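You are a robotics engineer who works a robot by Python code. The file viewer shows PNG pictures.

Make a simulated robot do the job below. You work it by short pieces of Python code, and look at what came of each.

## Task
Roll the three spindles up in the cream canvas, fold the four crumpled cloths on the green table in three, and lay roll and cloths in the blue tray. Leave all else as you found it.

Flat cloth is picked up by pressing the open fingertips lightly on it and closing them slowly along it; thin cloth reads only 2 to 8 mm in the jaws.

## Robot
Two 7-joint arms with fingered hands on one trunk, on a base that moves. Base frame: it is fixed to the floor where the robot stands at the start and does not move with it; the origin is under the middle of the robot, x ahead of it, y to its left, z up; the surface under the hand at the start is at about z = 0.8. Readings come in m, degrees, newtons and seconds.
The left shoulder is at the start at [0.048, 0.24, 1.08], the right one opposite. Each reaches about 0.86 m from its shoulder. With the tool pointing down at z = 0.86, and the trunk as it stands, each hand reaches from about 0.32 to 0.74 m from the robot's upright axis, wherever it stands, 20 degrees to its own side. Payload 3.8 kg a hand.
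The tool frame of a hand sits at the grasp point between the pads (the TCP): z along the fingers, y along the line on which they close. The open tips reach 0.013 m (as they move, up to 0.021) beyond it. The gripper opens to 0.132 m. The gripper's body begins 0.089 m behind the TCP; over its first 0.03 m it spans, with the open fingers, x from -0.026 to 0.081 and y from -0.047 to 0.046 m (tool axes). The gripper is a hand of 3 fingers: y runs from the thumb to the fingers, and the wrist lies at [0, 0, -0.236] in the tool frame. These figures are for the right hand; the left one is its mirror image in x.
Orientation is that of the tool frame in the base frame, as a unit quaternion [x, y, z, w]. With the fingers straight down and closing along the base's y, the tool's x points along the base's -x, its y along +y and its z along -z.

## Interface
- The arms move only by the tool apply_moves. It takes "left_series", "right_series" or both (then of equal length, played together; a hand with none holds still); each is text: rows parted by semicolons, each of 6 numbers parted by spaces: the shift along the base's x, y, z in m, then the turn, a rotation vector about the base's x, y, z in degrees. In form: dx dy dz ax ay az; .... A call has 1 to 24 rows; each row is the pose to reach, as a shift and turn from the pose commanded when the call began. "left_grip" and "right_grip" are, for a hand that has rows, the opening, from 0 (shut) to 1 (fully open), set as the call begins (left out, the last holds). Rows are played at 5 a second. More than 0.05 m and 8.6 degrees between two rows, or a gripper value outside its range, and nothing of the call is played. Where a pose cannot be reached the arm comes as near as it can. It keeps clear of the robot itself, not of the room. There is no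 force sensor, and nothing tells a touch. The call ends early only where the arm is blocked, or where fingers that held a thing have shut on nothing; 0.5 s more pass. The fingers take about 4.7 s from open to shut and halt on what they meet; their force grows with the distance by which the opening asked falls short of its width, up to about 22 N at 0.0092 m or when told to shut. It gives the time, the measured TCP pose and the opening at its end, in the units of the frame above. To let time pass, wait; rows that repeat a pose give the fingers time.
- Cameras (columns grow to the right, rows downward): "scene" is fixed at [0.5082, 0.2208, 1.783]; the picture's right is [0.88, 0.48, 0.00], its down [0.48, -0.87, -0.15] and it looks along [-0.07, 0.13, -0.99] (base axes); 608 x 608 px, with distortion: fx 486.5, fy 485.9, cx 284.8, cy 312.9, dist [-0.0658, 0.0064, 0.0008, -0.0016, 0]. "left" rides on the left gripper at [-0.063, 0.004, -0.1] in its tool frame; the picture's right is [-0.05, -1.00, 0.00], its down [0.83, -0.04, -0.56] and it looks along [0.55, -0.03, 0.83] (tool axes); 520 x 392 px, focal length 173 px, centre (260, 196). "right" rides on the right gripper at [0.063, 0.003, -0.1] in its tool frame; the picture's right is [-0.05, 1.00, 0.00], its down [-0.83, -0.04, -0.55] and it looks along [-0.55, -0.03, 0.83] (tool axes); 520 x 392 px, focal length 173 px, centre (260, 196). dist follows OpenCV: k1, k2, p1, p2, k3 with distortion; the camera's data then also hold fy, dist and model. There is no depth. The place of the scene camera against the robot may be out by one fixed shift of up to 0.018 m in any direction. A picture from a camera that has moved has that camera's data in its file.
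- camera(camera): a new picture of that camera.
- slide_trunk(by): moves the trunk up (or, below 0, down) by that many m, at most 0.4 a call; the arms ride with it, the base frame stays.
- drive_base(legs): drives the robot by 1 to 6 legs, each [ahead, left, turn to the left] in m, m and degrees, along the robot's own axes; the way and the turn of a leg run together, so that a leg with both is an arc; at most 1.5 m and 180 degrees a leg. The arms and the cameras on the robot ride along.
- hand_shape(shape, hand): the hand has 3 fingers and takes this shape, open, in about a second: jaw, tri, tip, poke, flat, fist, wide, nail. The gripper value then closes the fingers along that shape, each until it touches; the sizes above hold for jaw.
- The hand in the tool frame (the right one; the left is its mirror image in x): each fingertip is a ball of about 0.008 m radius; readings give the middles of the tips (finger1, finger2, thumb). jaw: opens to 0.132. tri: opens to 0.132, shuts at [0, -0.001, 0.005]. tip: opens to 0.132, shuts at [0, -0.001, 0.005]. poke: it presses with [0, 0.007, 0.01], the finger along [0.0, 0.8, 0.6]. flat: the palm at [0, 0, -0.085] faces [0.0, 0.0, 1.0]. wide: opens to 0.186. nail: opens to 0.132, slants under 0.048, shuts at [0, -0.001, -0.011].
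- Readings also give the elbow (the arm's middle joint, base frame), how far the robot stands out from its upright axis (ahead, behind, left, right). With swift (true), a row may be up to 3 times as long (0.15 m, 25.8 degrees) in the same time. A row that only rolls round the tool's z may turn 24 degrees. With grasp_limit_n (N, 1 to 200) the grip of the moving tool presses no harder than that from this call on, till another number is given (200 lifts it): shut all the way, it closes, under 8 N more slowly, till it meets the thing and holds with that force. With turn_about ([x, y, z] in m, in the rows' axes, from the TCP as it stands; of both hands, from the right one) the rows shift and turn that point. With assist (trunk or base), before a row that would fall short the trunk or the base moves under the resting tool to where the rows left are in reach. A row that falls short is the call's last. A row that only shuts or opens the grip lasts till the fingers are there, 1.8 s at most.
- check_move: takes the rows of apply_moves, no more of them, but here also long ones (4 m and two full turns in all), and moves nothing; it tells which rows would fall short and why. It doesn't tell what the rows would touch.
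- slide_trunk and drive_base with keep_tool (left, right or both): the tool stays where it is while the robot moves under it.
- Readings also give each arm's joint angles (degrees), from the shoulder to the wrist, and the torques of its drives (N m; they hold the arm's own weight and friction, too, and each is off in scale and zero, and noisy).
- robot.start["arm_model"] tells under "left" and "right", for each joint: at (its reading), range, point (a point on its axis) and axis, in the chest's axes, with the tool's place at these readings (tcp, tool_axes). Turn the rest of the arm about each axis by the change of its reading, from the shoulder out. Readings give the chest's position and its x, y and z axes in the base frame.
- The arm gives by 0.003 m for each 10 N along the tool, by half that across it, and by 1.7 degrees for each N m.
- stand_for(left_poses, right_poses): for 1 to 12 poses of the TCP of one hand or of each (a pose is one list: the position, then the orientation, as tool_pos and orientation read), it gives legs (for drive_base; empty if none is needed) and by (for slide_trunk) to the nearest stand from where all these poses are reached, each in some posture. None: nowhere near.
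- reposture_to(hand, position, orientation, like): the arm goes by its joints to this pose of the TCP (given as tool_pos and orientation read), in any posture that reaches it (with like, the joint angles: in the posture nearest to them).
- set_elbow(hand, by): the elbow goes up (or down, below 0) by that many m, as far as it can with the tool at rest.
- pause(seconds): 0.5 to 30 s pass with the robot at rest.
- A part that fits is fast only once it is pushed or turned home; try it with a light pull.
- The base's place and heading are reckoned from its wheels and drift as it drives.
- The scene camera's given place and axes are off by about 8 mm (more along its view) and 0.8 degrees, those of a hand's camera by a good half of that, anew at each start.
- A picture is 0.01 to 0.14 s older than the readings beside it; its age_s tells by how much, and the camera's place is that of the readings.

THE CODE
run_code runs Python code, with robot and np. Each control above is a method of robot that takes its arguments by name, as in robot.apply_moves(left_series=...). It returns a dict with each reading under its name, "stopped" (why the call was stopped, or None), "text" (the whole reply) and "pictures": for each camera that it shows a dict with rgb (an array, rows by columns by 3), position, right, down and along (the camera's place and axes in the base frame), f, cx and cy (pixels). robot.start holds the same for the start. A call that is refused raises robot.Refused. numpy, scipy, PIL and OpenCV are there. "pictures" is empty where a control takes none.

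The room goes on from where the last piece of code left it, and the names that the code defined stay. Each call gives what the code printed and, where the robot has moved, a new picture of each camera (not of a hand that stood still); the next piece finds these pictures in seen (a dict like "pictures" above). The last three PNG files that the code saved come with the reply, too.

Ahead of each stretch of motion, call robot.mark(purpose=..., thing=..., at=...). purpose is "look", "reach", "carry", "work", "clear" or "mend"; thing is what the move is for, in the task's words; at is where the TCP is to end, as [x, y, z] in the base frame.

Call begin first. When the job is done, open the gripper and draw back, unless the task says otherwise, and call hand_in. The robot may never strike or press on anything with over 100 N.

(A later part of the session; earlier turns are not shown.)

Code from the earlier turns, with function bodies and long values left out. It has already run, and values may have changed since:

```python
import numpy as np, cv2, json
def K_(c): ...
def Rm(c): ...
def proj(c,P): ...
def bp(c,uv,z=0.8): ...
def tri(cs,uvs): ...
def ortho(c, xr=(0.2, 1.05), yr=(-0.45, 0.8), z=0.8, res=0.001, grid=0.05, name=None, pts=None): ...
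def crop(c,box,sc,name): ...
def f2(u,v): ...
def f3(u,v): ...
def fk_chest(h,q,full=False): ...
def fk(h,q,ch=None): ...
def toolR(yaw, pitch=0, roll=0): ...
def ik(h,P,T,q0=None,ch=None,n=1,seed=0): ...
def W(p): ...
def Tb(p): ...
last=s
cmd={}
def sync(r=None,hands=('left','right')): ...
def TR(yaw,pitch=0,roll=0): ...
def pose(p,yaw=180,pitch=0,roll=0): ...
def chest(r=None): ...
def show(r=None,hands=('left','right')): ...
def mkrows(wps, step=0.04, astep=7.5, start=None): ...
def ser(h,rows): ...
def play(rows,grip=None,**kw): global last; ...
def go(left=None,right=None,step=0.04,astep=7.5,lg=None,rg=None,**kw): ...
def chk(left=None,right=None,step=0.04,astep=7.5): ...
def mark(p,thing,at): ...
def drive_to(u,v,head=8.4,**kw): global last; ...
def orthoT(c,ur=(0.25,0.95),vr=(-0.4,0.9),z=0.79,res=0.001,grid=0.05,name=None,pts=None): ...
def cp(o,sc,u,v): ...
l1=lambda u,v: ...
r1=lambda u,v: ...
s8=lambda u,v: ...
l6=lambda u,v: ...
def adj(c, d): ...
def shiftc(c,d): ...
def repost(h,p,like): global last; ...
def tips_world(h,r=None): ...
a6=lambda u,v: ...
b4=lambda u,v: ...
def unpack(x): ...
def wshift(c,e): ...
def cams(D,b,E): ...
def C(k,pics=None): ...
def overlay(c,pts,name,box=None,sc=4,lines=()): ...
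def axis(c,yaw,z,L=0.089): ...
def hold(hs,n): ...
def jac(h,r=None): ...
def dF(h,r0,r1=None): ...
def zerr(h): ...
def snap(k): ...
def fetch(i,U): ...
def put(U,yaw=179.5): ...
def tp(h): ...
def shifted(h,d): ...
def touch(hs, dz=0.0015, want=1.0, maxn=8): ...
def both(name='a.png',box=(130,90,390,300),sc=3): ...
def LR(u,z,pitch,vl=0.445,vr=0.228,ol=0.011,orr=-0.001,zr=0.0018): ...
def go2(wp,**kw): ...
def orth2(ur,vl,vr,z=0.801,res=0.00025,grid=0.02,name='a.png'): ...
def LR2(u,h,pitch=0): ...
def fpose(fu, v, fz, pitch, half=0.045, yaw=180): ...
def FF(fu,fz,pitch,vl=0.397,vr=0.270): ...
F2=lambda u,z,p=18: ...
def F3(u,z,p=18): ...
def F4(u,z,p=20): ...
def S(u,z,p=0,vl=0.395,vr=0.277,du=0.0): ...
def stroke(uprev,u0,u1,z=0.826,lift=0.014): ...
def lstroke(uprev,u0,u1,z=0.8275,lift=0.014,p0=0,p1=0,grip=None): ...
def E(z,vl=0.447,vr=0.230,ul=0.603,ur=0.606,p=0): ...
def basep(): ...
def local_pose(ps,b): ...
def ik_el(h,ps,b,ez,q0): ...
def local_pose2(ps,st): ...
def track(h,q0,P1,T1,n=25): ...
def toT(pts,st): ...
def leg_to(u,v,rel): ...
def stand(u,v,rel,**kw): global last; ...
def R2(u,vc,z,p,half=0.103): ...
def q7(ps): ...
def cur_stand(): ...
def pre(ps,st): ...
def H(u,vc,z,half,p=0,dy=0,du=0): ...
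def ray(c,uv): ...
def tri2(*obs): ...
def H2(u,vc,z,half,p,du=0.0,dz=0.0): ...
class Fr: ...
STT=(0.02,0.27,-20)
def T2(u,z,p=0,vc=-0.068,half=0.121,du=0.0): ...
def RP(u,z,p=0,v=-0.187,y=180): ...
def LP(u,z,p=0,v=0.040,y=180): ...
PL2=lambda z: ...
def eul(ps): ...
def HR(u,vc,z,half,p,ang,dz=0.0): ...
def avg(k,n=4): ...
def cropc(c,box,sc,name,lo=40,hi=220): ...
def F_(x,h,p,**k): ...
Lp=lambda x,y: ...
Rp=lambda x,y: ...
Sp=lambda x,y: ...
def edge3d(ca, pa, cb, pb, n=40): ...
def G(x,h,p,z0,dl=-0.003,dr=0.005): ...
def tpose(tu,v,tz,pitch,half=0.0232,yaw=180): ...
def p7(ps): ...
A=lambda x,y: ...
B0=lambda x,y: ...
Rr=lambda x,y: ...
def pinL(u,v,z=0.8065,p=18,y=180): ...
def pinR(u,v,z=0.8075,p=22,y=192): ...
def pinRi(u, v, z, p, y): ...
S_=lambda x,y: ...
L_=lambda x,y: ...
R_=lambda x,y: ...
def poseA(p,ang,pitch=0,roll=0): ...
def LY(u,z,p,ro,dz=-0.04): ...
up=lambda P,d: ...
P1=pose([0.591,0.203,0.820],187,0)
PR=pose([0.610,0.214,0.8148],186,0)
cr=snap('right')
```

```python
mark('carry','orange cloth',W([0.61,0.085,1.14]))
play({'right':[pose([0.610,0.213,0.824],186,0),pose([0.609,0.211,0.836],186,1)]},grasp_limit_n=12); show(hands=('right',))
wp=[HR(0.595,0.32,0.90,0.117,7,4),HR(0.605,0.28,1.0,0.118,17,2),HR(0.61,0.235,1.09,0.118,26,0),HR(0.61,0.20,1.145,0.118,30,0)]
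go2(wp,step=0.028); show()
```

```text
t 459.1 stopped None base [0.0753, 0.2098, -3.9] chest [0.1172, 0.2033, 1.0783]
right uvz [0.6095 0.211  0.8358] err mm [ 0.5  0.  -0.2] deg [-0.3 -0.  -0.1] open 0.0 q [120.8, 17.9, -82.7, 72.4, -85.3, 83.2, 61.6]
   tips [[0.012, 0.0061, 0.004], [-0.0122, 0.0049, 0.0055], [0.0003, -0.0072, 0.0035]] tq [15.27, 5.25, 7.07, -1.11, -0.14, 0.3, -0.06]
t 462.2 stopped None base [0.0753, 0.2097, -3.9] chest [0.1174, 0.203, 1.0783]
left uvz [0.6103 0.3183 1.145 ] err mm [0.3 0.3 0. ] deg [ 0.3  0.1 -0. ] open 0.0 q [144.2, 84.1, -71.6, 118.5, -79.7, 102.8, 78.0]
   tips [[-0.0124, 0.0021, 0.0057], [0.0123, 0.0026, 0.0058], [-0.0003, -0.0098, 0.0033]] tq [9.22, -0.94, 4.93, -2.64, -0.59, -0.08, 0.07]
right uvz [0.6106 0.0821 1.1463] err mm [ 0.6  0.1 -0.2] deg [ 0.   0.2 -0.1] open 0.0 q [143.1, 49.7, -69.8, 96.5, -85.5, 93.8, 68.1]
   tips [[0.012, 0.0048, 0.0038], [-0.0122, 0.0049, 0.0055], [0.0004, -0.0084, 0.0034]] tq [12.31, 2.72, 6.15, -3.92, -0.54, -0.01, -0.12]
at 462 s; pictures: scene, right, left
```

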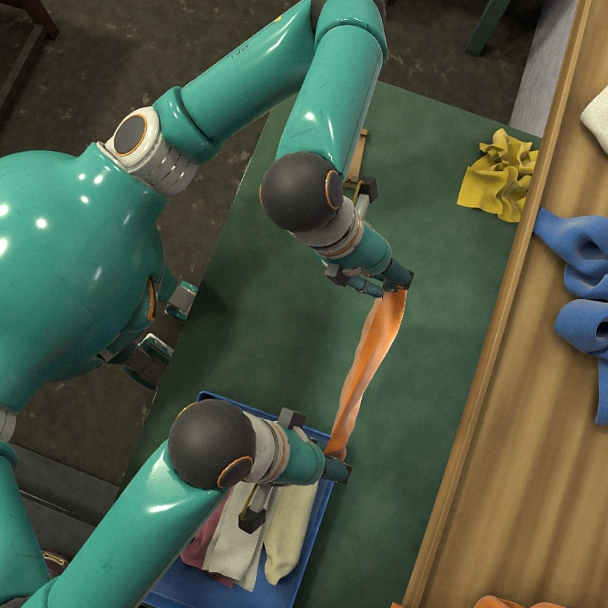

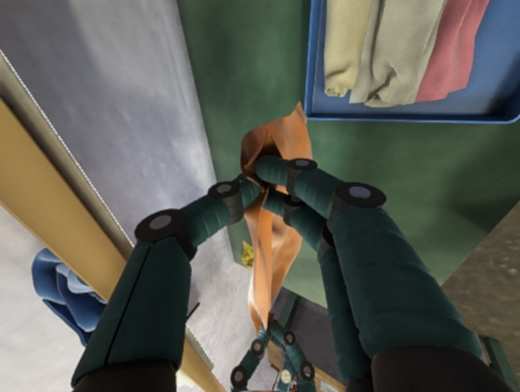

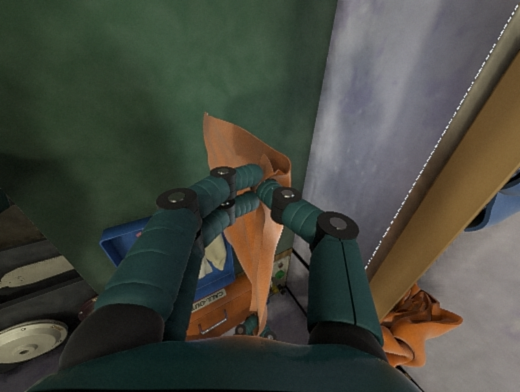

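```python
mark('carry','orange cloth',W([0.51,-0.19,1.12]))
r=stand(*STT); print(cur_stand(), r['stopped']); show()
wp=[HR(0.515,0.06,1.14,0.122,27,-3),HR(0.515,-0.069,1.125,0.123,24,0)]
r=chk(left=[w[0] for w in wp],right=[w[1] for w in wp])
go2(wp,step=0.03); show()
```

```text
(np.float64(0.024703544706769293), np.float64(0.2665506985151617), -20.1) None
t 464.1 stopped None base [-0.0145, 0.2673, -11.7] chest [0.0218, 0.2575, 1.0782]
left uvz [0.5371 0.3239 1.1444] err mm [0. 0. 0.] deg [0. 0. 0.] open 0.0 q [144.0, 84.4, -71.5, 118.7, -79.7, 102.4, 78.1]
   tips [[-0.0124, 0.0021, 0.0057], [0.0123, 0.0026, 0.0058], [-0.0003, -0.0098, 0.0033]] tq [9.32, -1.07, 4.56, -2.89, -0.5, 0.02, 0.04]
right uvz [0.5065 0.0901 1.1462] err mm [0. 0. 0.] deg [0. 0. 0.] open 0.0 q [143.1, 49.7, -69.9, 96.6, -85.6, 93.8, 68.1]
   tips [[0.012, 0.0048, 0.0038], [-0.0122, 0.0049, 0.0055], [0.0004, -0.0084, 0.0034]] tq [12.18, 3.34, 6.45, -4.0, -0.52, -0.03, -0.12]
8 rows: every row is in reach
left fingertips at the last pose, as now bent (base frame): [[0.5, 0.141, 1.12], [0.502, 0.117, 1.12], [0.511, 0.13, 1.127]]
right fingertips at the last pose, as now bent (base frame): [[0.536, -0.127, 1.121], [0.533, -0.103, 1.12], [0.546, -0.113, 1.127]]
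t 466.7 stopped None base [-0.0147, 0.2673, -11.7] chest [0.0212, 0.2577, 1.0776]
left uvz [0.5133 0.0524 1.1245] err mm [-1.7 -1.6 -0.5] deg [ 0.1  0.1 -0.1] open 0.0 q [146.9, 33.4, -77.8, 75.1, -83.9, 103.1, 91.9]
   tips [[-0.0124, 0.0021, 0.0057], [0.0123, 0.0026, 0.0058], [-0.0003, -0.0098, 0.0033]] tq [13.99, 6.82, 4.37, -2.14, -0.41, 1.01, 0.09]
right uvz [ 0.5136 -0.191   1.1267] err mm [-1.4  1.   0.2] deg [ 0.3 -0.1  0.3] open 0.0 q [128.8, 74.9, -67.3, 80.0, -81.0, 92.6, 17.2]
   tips [[0.012, 0.0048, 0.0038], [-0.0122, 0.0049, 0.0055], [0.0004, -0.0084, 0.0034]] tq [11.38, 4.29, 5.73, -2.64, -1.08, -0.03, -0.08]
at 467 s; pictures: scene, right, left
```

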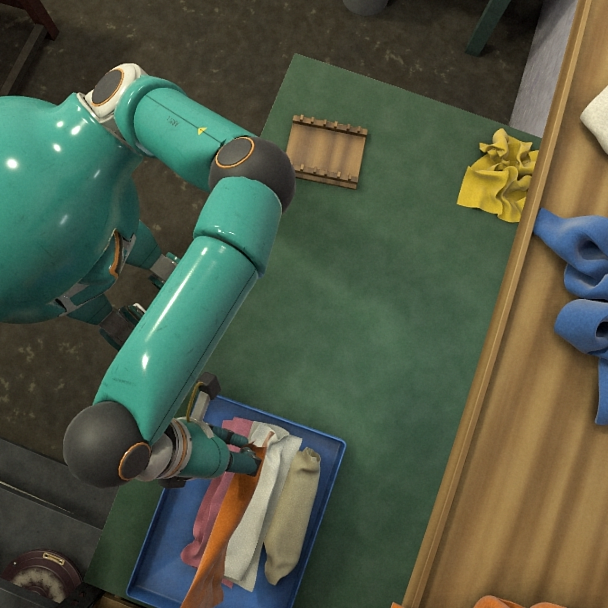

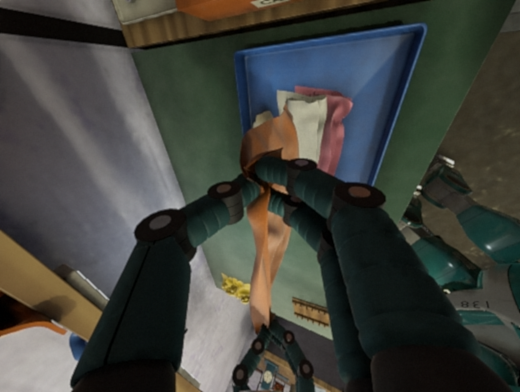

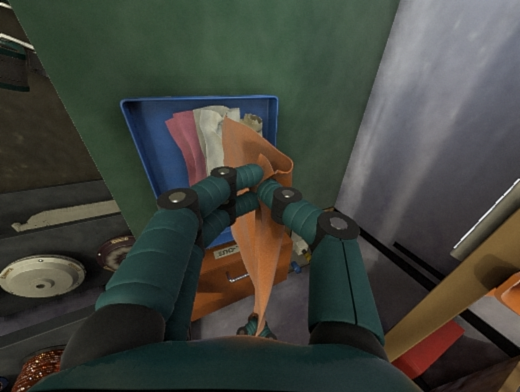

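```python
cl=avg('left',3); cr=avg('right',3); cs=avg('scene',3)
cropc(cr,(225,80,365,340),4,'a.png',5,220); cropc(cl,(155,95,305,340),4,'b.png',5,220); cropc(cs,(165,410,305,608),5,'c.png',10,230)
```

```text
at 468 s; pictures: a.png, b.png, c.png
```

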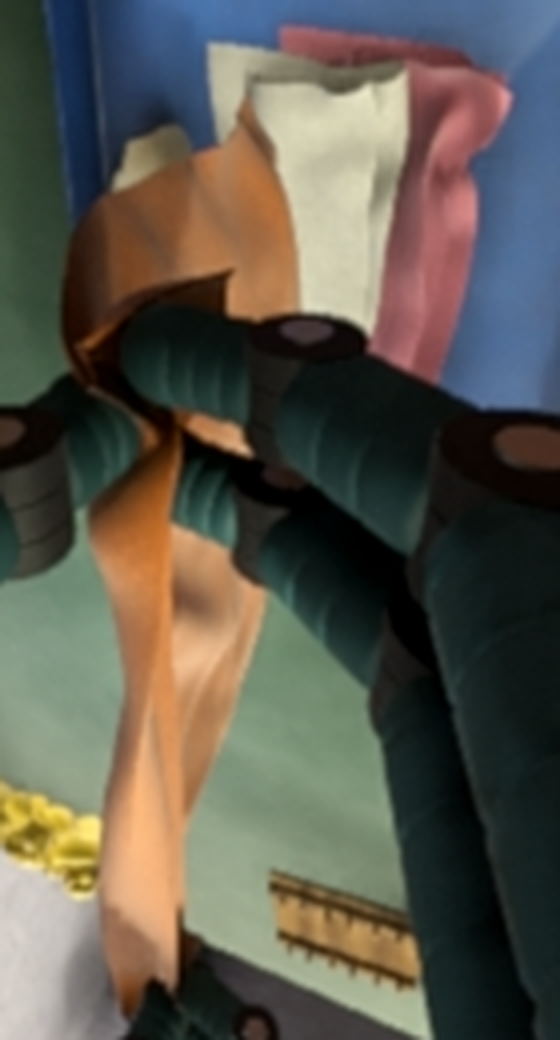

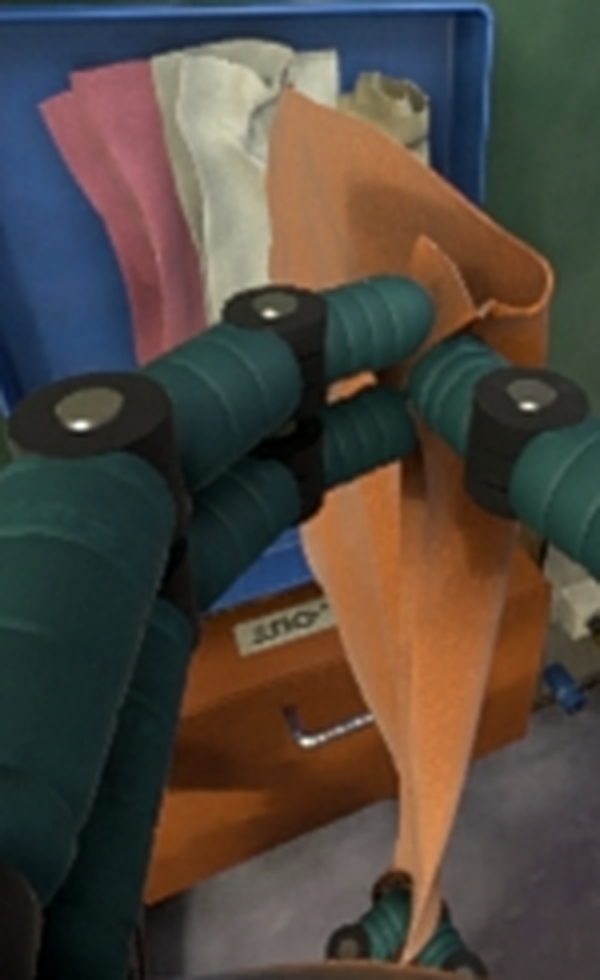

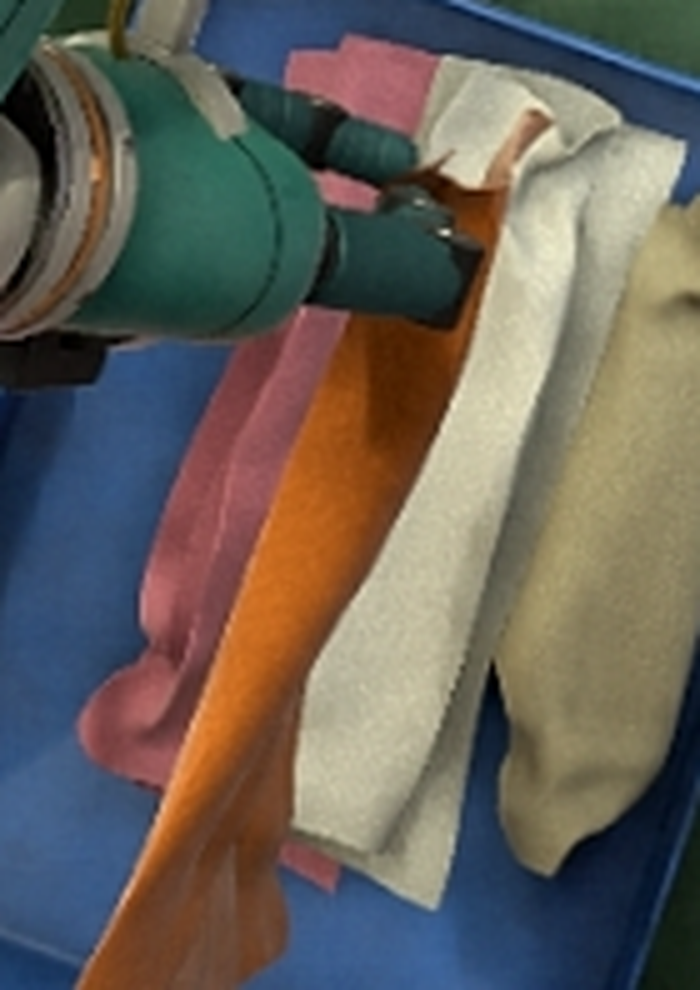

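```python
print('BL',tri2((cl,(227,117)),(cs,(274,433))))
print('BR',tri2((cr,(287,104.2)),(cs,(222.5,596))), tri2((cr,(287,104.2)),(cl,(155+305/4,95+555/4))))
for z in (0.86,0.88,0.90): print(z,np.round(Tb(bp(cr,(287,104.2),z)),3).ravel(), np.round(np.array(proj(cs,bp(cr,(287,104.2),z))).ravel()))
orthoT(cl,(0.36,0.70),(-0.05,0.13),z=0.81,res=0.0004,grid=0.02,name='a.png')
orthoT(cr,(0.36,0.70),(-0.32,-0.10),z=0.81,res=0.0004,grid=0.02,name='b.png')
```

```text
BL (array([0.5437, 0.0751, 0.9463]), np.float64(0.005))
BR (array([ 0.5621, -0.2077,  0.904 ]), np.float64(0.0026)) (array([ 0.5526, -0.2095,  0.9117]), np.float64(0.0092))
0.86 [ 0.578 -0.203  0.86 ] [236. 588.]
0.88 [ 0.572 -0.206  0.88 ] [231. 592.]
0.9 [ 0.566 -0.208  0.9  ] [226. 597.]
at 468 s; pictures: a.png, b.png
```

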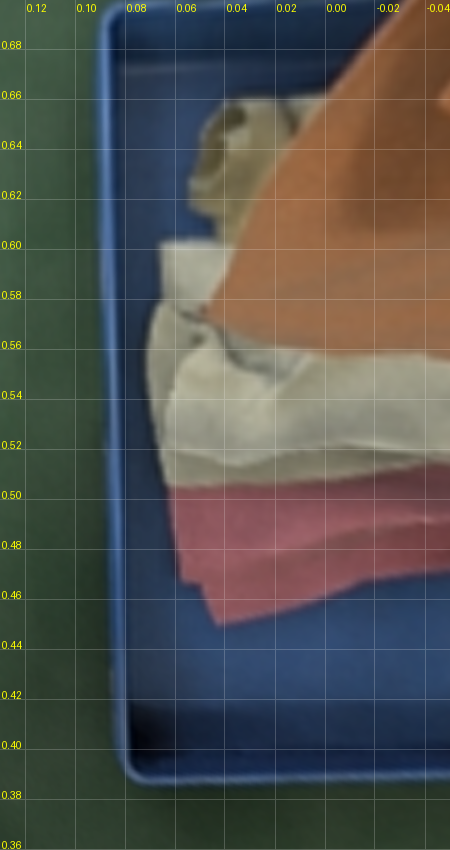

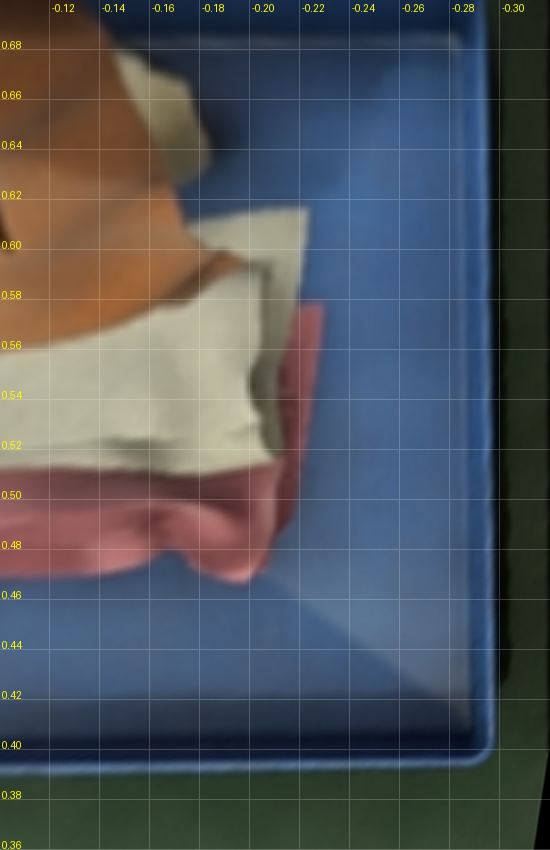

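```python
VC=-0.069; HF=0.123
def O(u,z,p,du=0.0,dz=0.0): return (pose([u,VC+HF,z],180,p),pose([u+du,VC-HF,z+0.0015+dz],180,p))
wp=[O(0.49,1.105,17),O(0.482,1.088,13)]
r=chk(left=[w[0] for w in wp]+[O(0.385,0.97,8)[0]],right=[w[1] for w in wp]+[O(0.385,0.97,8)[1]])
mark('carry','orange cloth',wp[-1][1][0])
go2(wp,step=0.012); show()
```

```text
6 rows: every row is in reach
left fingertips at the last pose, as now bent (base frame): [[0.37, 0.122, 0.965], [0.372, 0.098, 0.965], [0.383, 0.111, 0.969]]
right fingertips at the last pose, as now bent (base frame): [[0.406, -0.146, 0.967], [0.403, -0.122, 0.966], [0.417, -0.132, 0.97]]
t 469.1 stopped None base [-0.0147, 0.2674, -11.7] chest [0.0213, 0.2578, 1.0776]
left uvz [0.4812 0.0519 1.0879] err mm [-0.8 -2.1 -0.1] deg [-0.2 -0.4 -0.2] open 0.0 q [142.5, 33.6, -75.0, 77.4, -77.3, 102.4, 95.5]
   tips [[-0.0124, 0.0021, 0.0057], [0.0123, 0.0026, 0.0058], [-0.0003, -0.0098, 0.0033]] tq [14.39, 6.79, 4.6, -1.66, -0.08, 1.14, 0.11]
right uvz [ 0.4803 -0.191   1.0895] err mm [-1.7  1.  -0. ] deg [0.1 0.1 0.1] open 0.0 q [127.3, 74.6, -69.3, 81.0, -78.2, 99.9, 18.0]
   tips [[0.012, 0.0048, 0.0038], [-0.0122, 0.0049, 0.0055], [0.0004, -0.0084, 0.0034]] tq [12.09, 3.69, 5.76, -4.17, -0.94, 0.34, -0.05]
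at 469 s; pictures: scene, right, left
```

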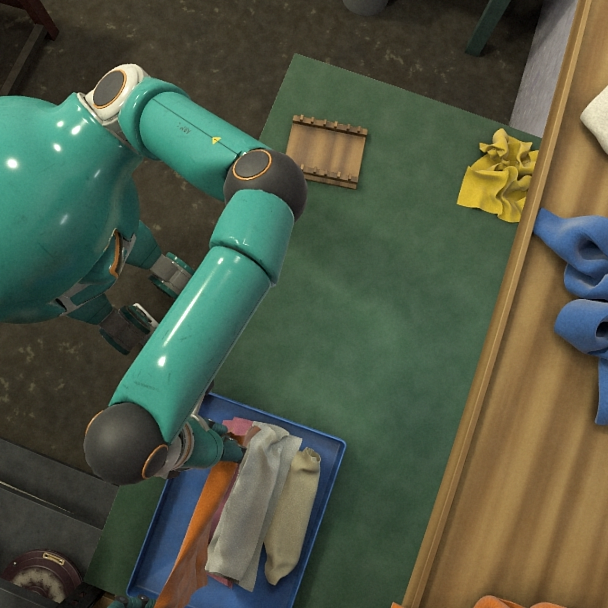

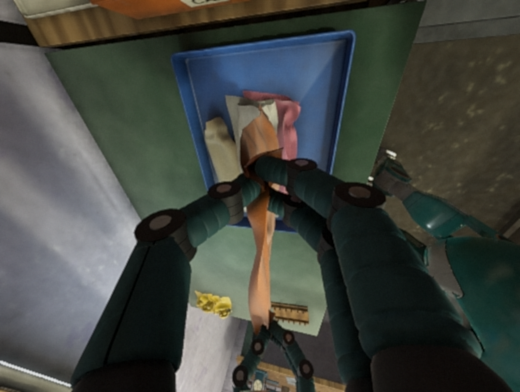

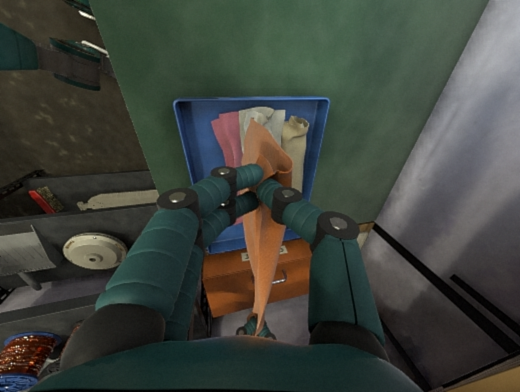

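```python
cl=avg('left',3); cr=avg('right',3); cs=avg('scene',3)
cropc(cr,(215,85,315,200),8,'a.png',5,220); cropc(cl,(200,95,310,260),6,'b.png',5,220); cropc(cs,(150,410,290,608),5,'c.png',10,230)
for z in (0.83,0.85,0.87): print(z,np.round(Tb(bp(cl,(251,118),z)),3).ravel(),np.round(Tb(bp(cr,(262,109),z)),3).ravel())
```

```text
0.83 [0.527 0.054 0.83 ] [ 0.536 -0.199  0.83 ]
0.85 [0.523 0.058 0.85 ] [ 0.532 -0.202  0.85 ]
0.87 [0.519 0.061 0.87 ] [ 0.527 -0.205  0.87 ]
at 470 s; pictures: a.png, b.png, c.png
```

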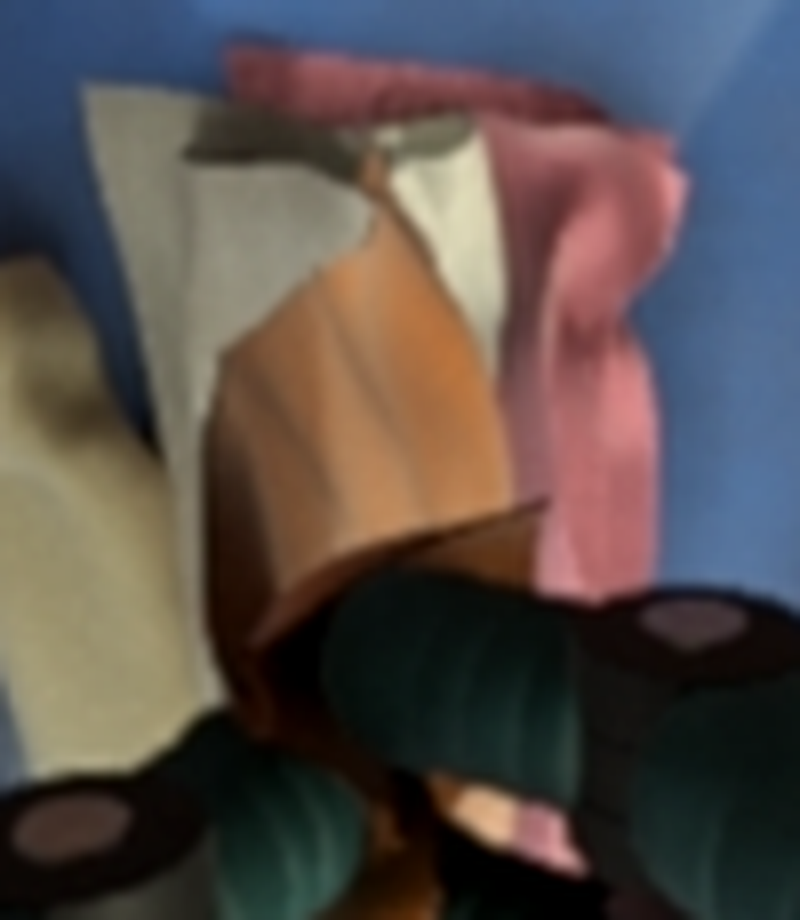

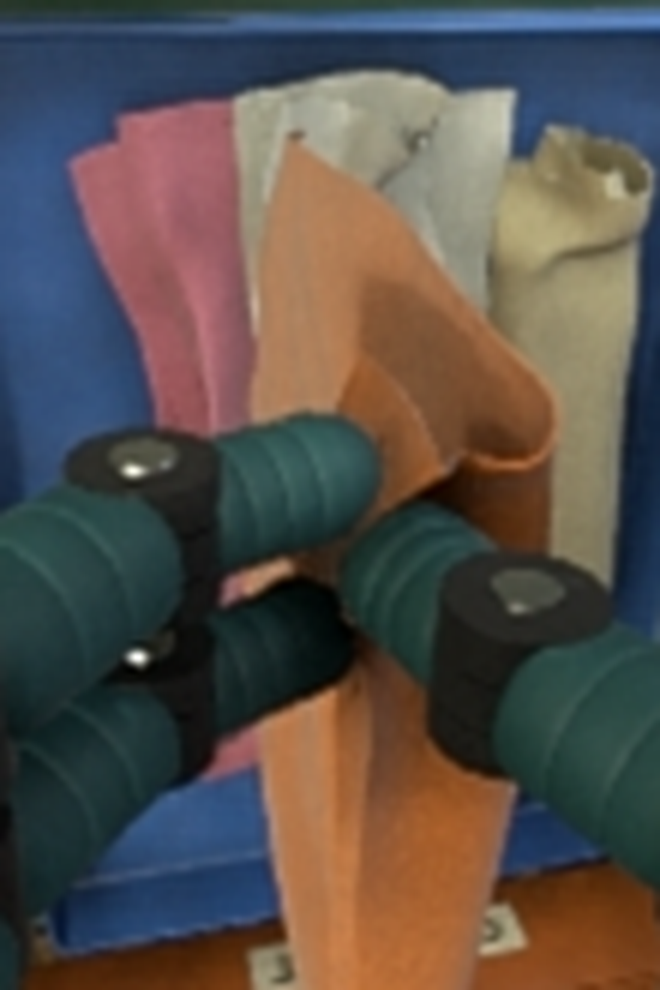

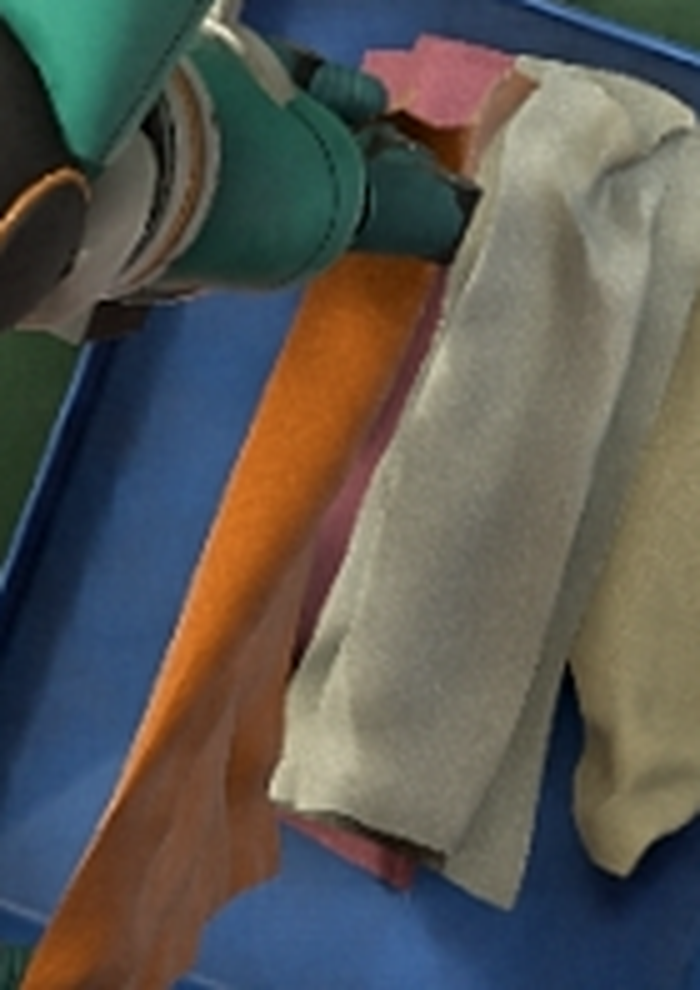

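```python
print(tri2((cl,(200+295/6,95+138/6)),(cs,(256,424.4))),tri2((cr,(215+372/8,85+152/8)),(cs,(205.6,585))))
wp=[O(0.476,1.064,12,-0.004,-0.004),O(0.46,1.038,11,-0.004,-0.006),O(0.428,1.0,10,-0.003,-0.007),O(0.397,0.964,8,0,-0.008)]
mark('work','orange cloth',wp[-1][1][0])
go2(wp,step=0.016); show(); print(np.round(Tb(last['right_elbow']),3))
cl=snap('left'); cr=snap('right'); cs=snap('scene')
orthoT(cs,(0.34,0.68),(-0.30,0.12),z=0.82,res=0.0005,grid=0.02,name='a.png')
orth2((0.36,0.58),(-0.04,0.11),(-0.27,-0.12),z=0.818,res=0.0003,name='b.png')
```

```text
(array([0.5097, 0.0746, 0.9164]), np.float64(0.0055)) (array([ 0.5266, -0.2124,  0.8741]), np.float64(0.0001))
t 472.5 stopped None base [-0.0147, 0.2674, -11.7] chest [0.0211, 0.2582, 1.0793]
left uvz [0.3959 0.0524 0.9642] err mm [-1.1 -1.6  0.2] deg [-0.4 -0.5 -0.1] open 0.0 q [133.8, 31.7, -78.1, 97.9, -78.7, 90.9, 115.2]
   tips [[-0.0118, 0.0013, 0.0053], [0.0123, 0.0026, 0.0058], [-0.0003, -0.0098, 0.0033]] tq [13.28, 6.14, 5.14, -0.86, 0.55, 1.32, 0.07]
right uvz [ 0.3959 -0.1905  0.9577] err mm [-1.1  1.5  0.2] deg [ 0.2 -0.3 -0. ] open 0.0 q [111.3, 89.7, -70.6, 108.3, -78.3, 86.7, 25.5]
   tips [[0.012, 0.0048, 0.0038], [-0.0122, 0.0049, 0.0055], [0.0004, -0.0084, 0.0034]] tq [8.86, 6.25, 6.78, -4.39, -1.13, 0.71, -0.11]
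[ 0.082 -0.293  1.162]
at 473 s; pictures: scene, right, left, a.png, b.png
```

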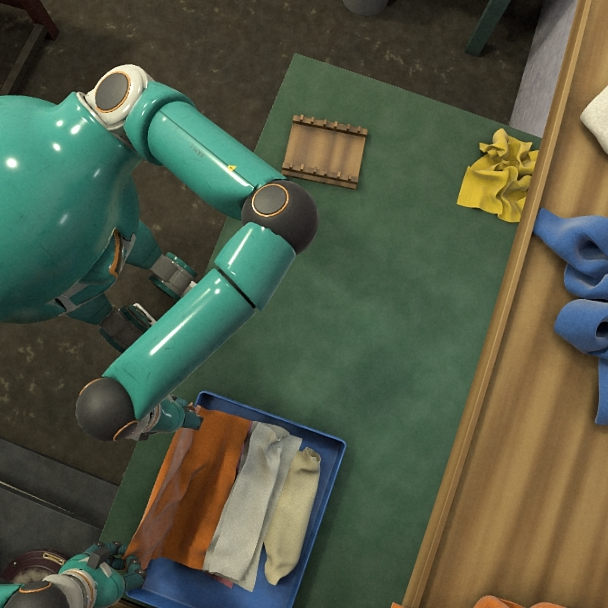

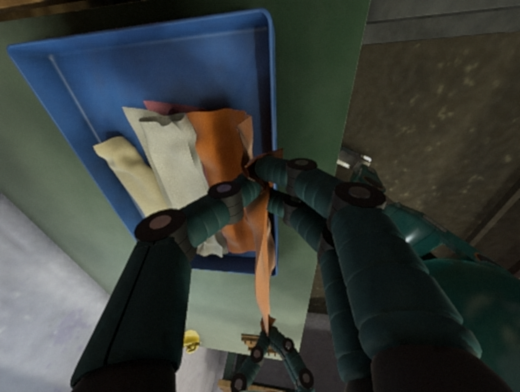

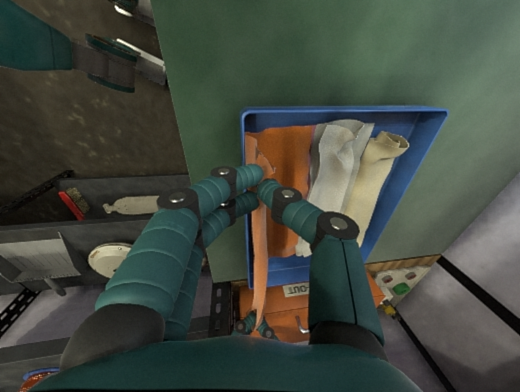

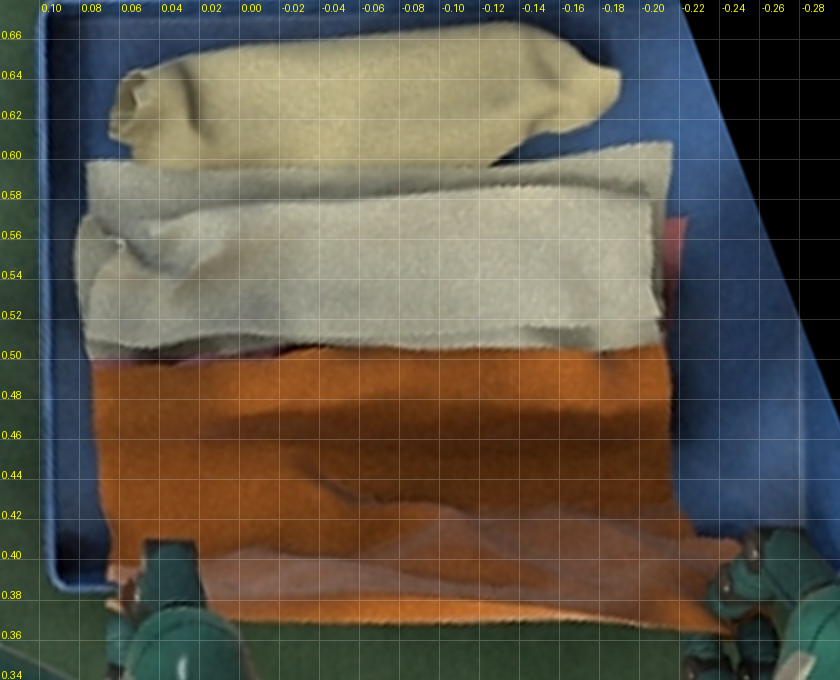

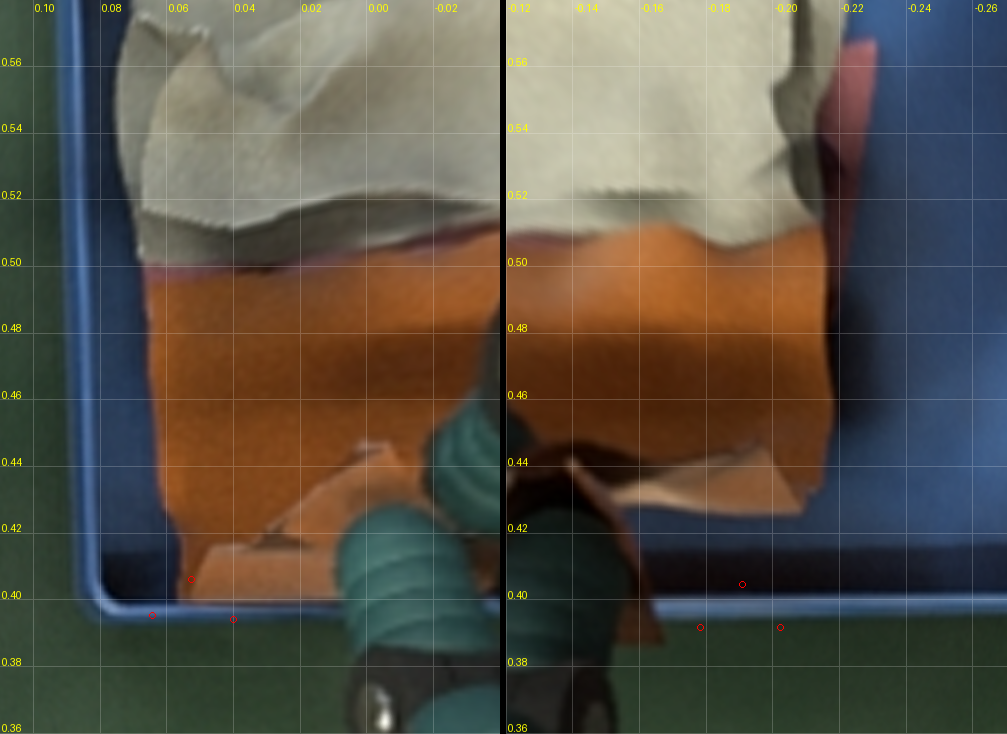

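```python
def O2(l,r,p): return (pose([l[0],VC+HF,l[1]],180,p),pose([r[0],VC-HF,r[1]+0.0015],180,p))
wp=[O2((0.425,0.968),(0.43,0.954),7),O2((0.46,0.94),(0.467,0.927),6),O2((0.49,0.902),(0.498,0.892),4),O2((0.497,0.886),(0.506,0.879),3),O2((0.495,0.874),(0.504,0.869),1)]
mark('work','orange cloth',wp[-1][1][0])
go2(wp,step=0.016); show()
cl=snap('left'); cr=snap('right'); cs=snap('scene')
orth2((0.38,0.58),(-0.04,0.11),(-0.27,-0.12),z=0.82,res=0.0003,name='a.png')
cropc(cl,(130,115,320,345),4,'b.png',10,200); cropc(cr,(190,85,400,345),4,'c.png',10,200)
```

```text
t 475.2 stopped None base [-0.0147, 0.2674, -11.7] chest [0.0217, 0.2578, 1.0784]
left uvz [0.4945 0.0526 0.8738] err mm [-0.5 -1.4 -0.2] deg [ 0.1 -0.3  0. ] open 0.0 q [121.4, 32.8, -81.9, 82.2, -82.8, 85.5, 95.3]
   tips [[-0.0118, 0.0013, 0.0053], [0.0126, 0.0017, 0.0038], [-0.0003, -0.0098, 0.0033]] tq [15.85, 5.84, 5.23, -0.18, 0.05, 0.89, 0.04]
right uvz [ 0.5032 -0.1908  0.8706] err mm [-0.8  1.2  0.1] deg [ 0.3 -0.2  0.2] open 0.0 q [109.2, 65.6, -77.8, 78.1, -83.2, 86.1, 16.7]
   tips [[0.012, 0.0048, 0.0038], [-0.0122, 0.0049, 0.0055], [0.0004, -0.0084, 0.0034]] tq [13.15, 7.85, 6.37, -2.85, -0.95, 0.32, -0.02]
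at 475 s; pictures: scene, right, left, a.png, b.png, c.png
```

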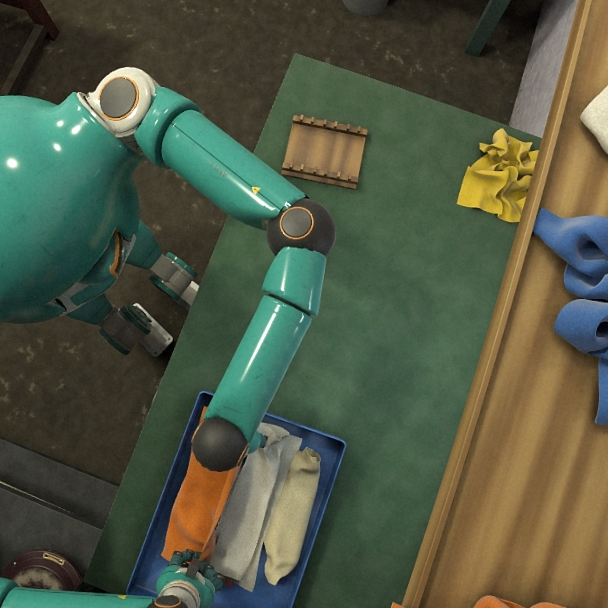

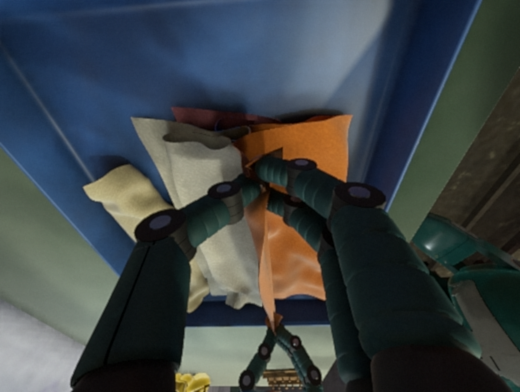

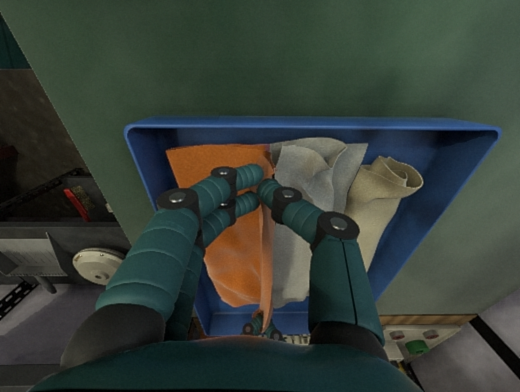

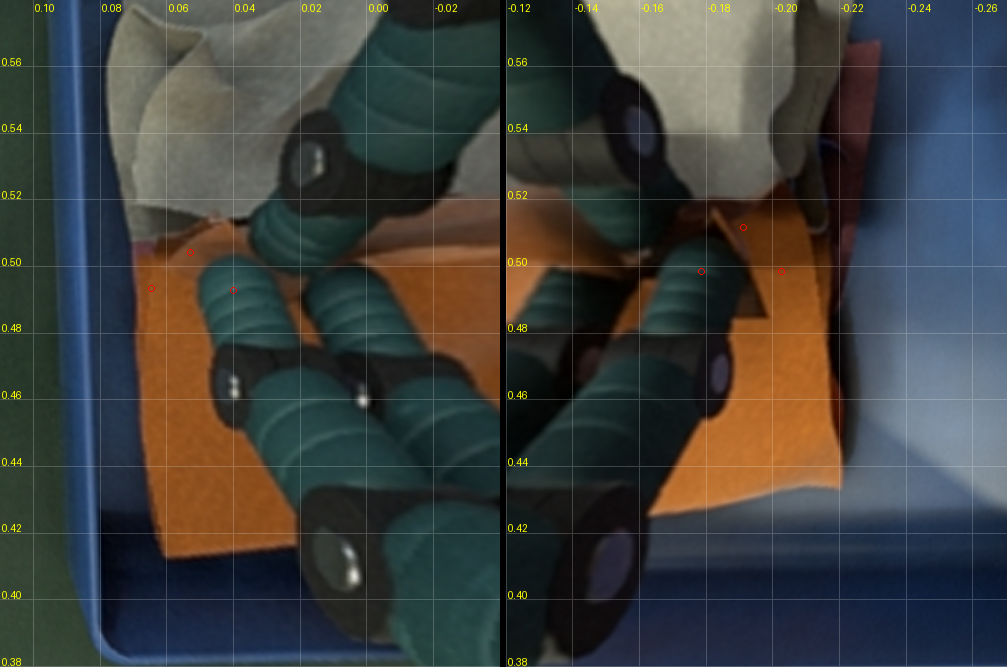

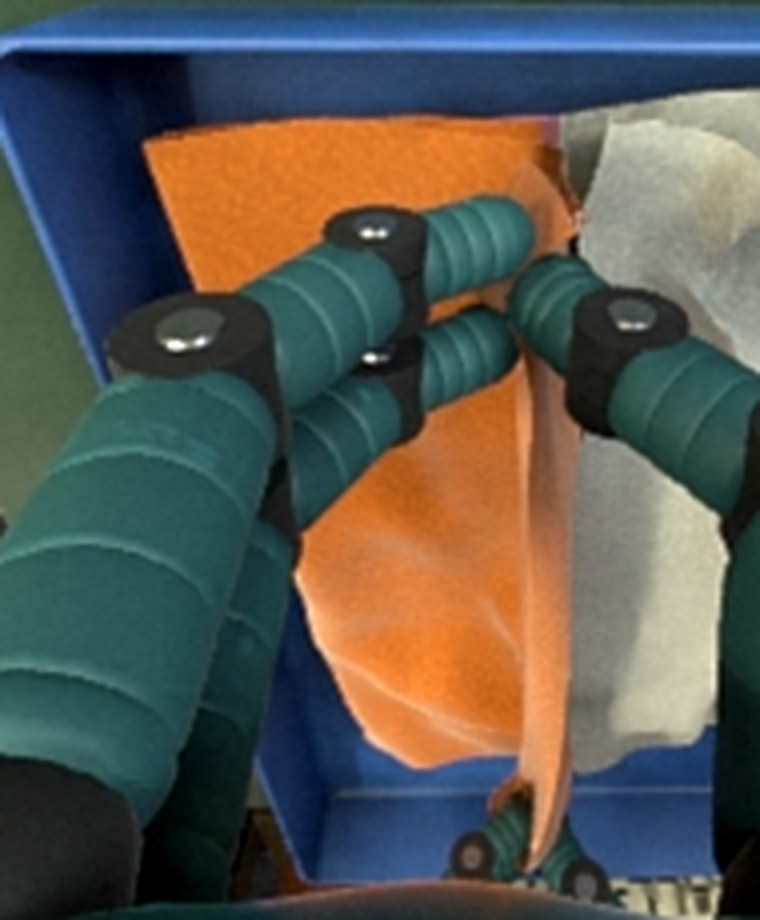

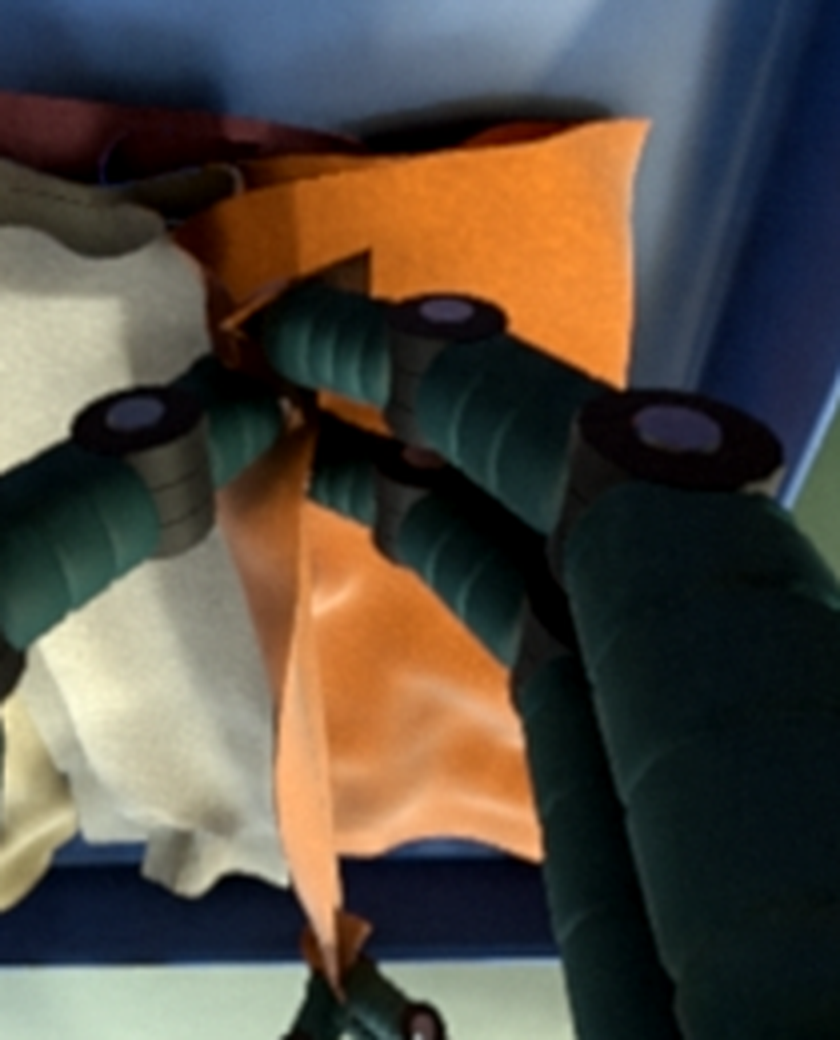

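```python
wp=[O2((0.478,0.868),(0.488,0.864),-4),O2((0.455,0.858),(0.467,0.857),-12),O2((0.438,0.847),(0.452,0.848),-19),O2((0.443,0.835),(0.457,0.838),-18),O2((0.448,0.827),(0.461,0.830),-12)]
r=chk(left=[w[0] for w in wp],right=[w[1] for w in wp],step=0.012)
mark('work','orange cloth',wp[-1][1][0])
go2(wp,step=0.012,astep=5); print(zerr('left'),zerr('right'))
cl=snap('left'); cr=snap('right'); cs=snap('scene')
orth2((0.38,0.58),(-0.04,0.11),(-0.27,-0.12),z=0.82,res=0.0003,name='a.png')
cropc(cl,(170,125,370,345),4,'b.png',10,200); cropc(cr,(130,95,350,345),4,'c.png',10,200)
```

```text
8 rows: every row is in reach
left fingertips at the last pose, as now bent (base frame): [[0.431, 0.131, 0.823], [0.434, 0.107, 0.824], [0.444, 0.12, 0.822]]
right fingertips at the last pose, as now bent (base frame): [[0.48, -0.135, 0.829], [0.476, -0.111, 0.828], [0.491, -0.121, 0.827]]
0.9000000000000119 0.0
at 477 s; pictures: scene, right, left, a.png, b.png, c.png
```

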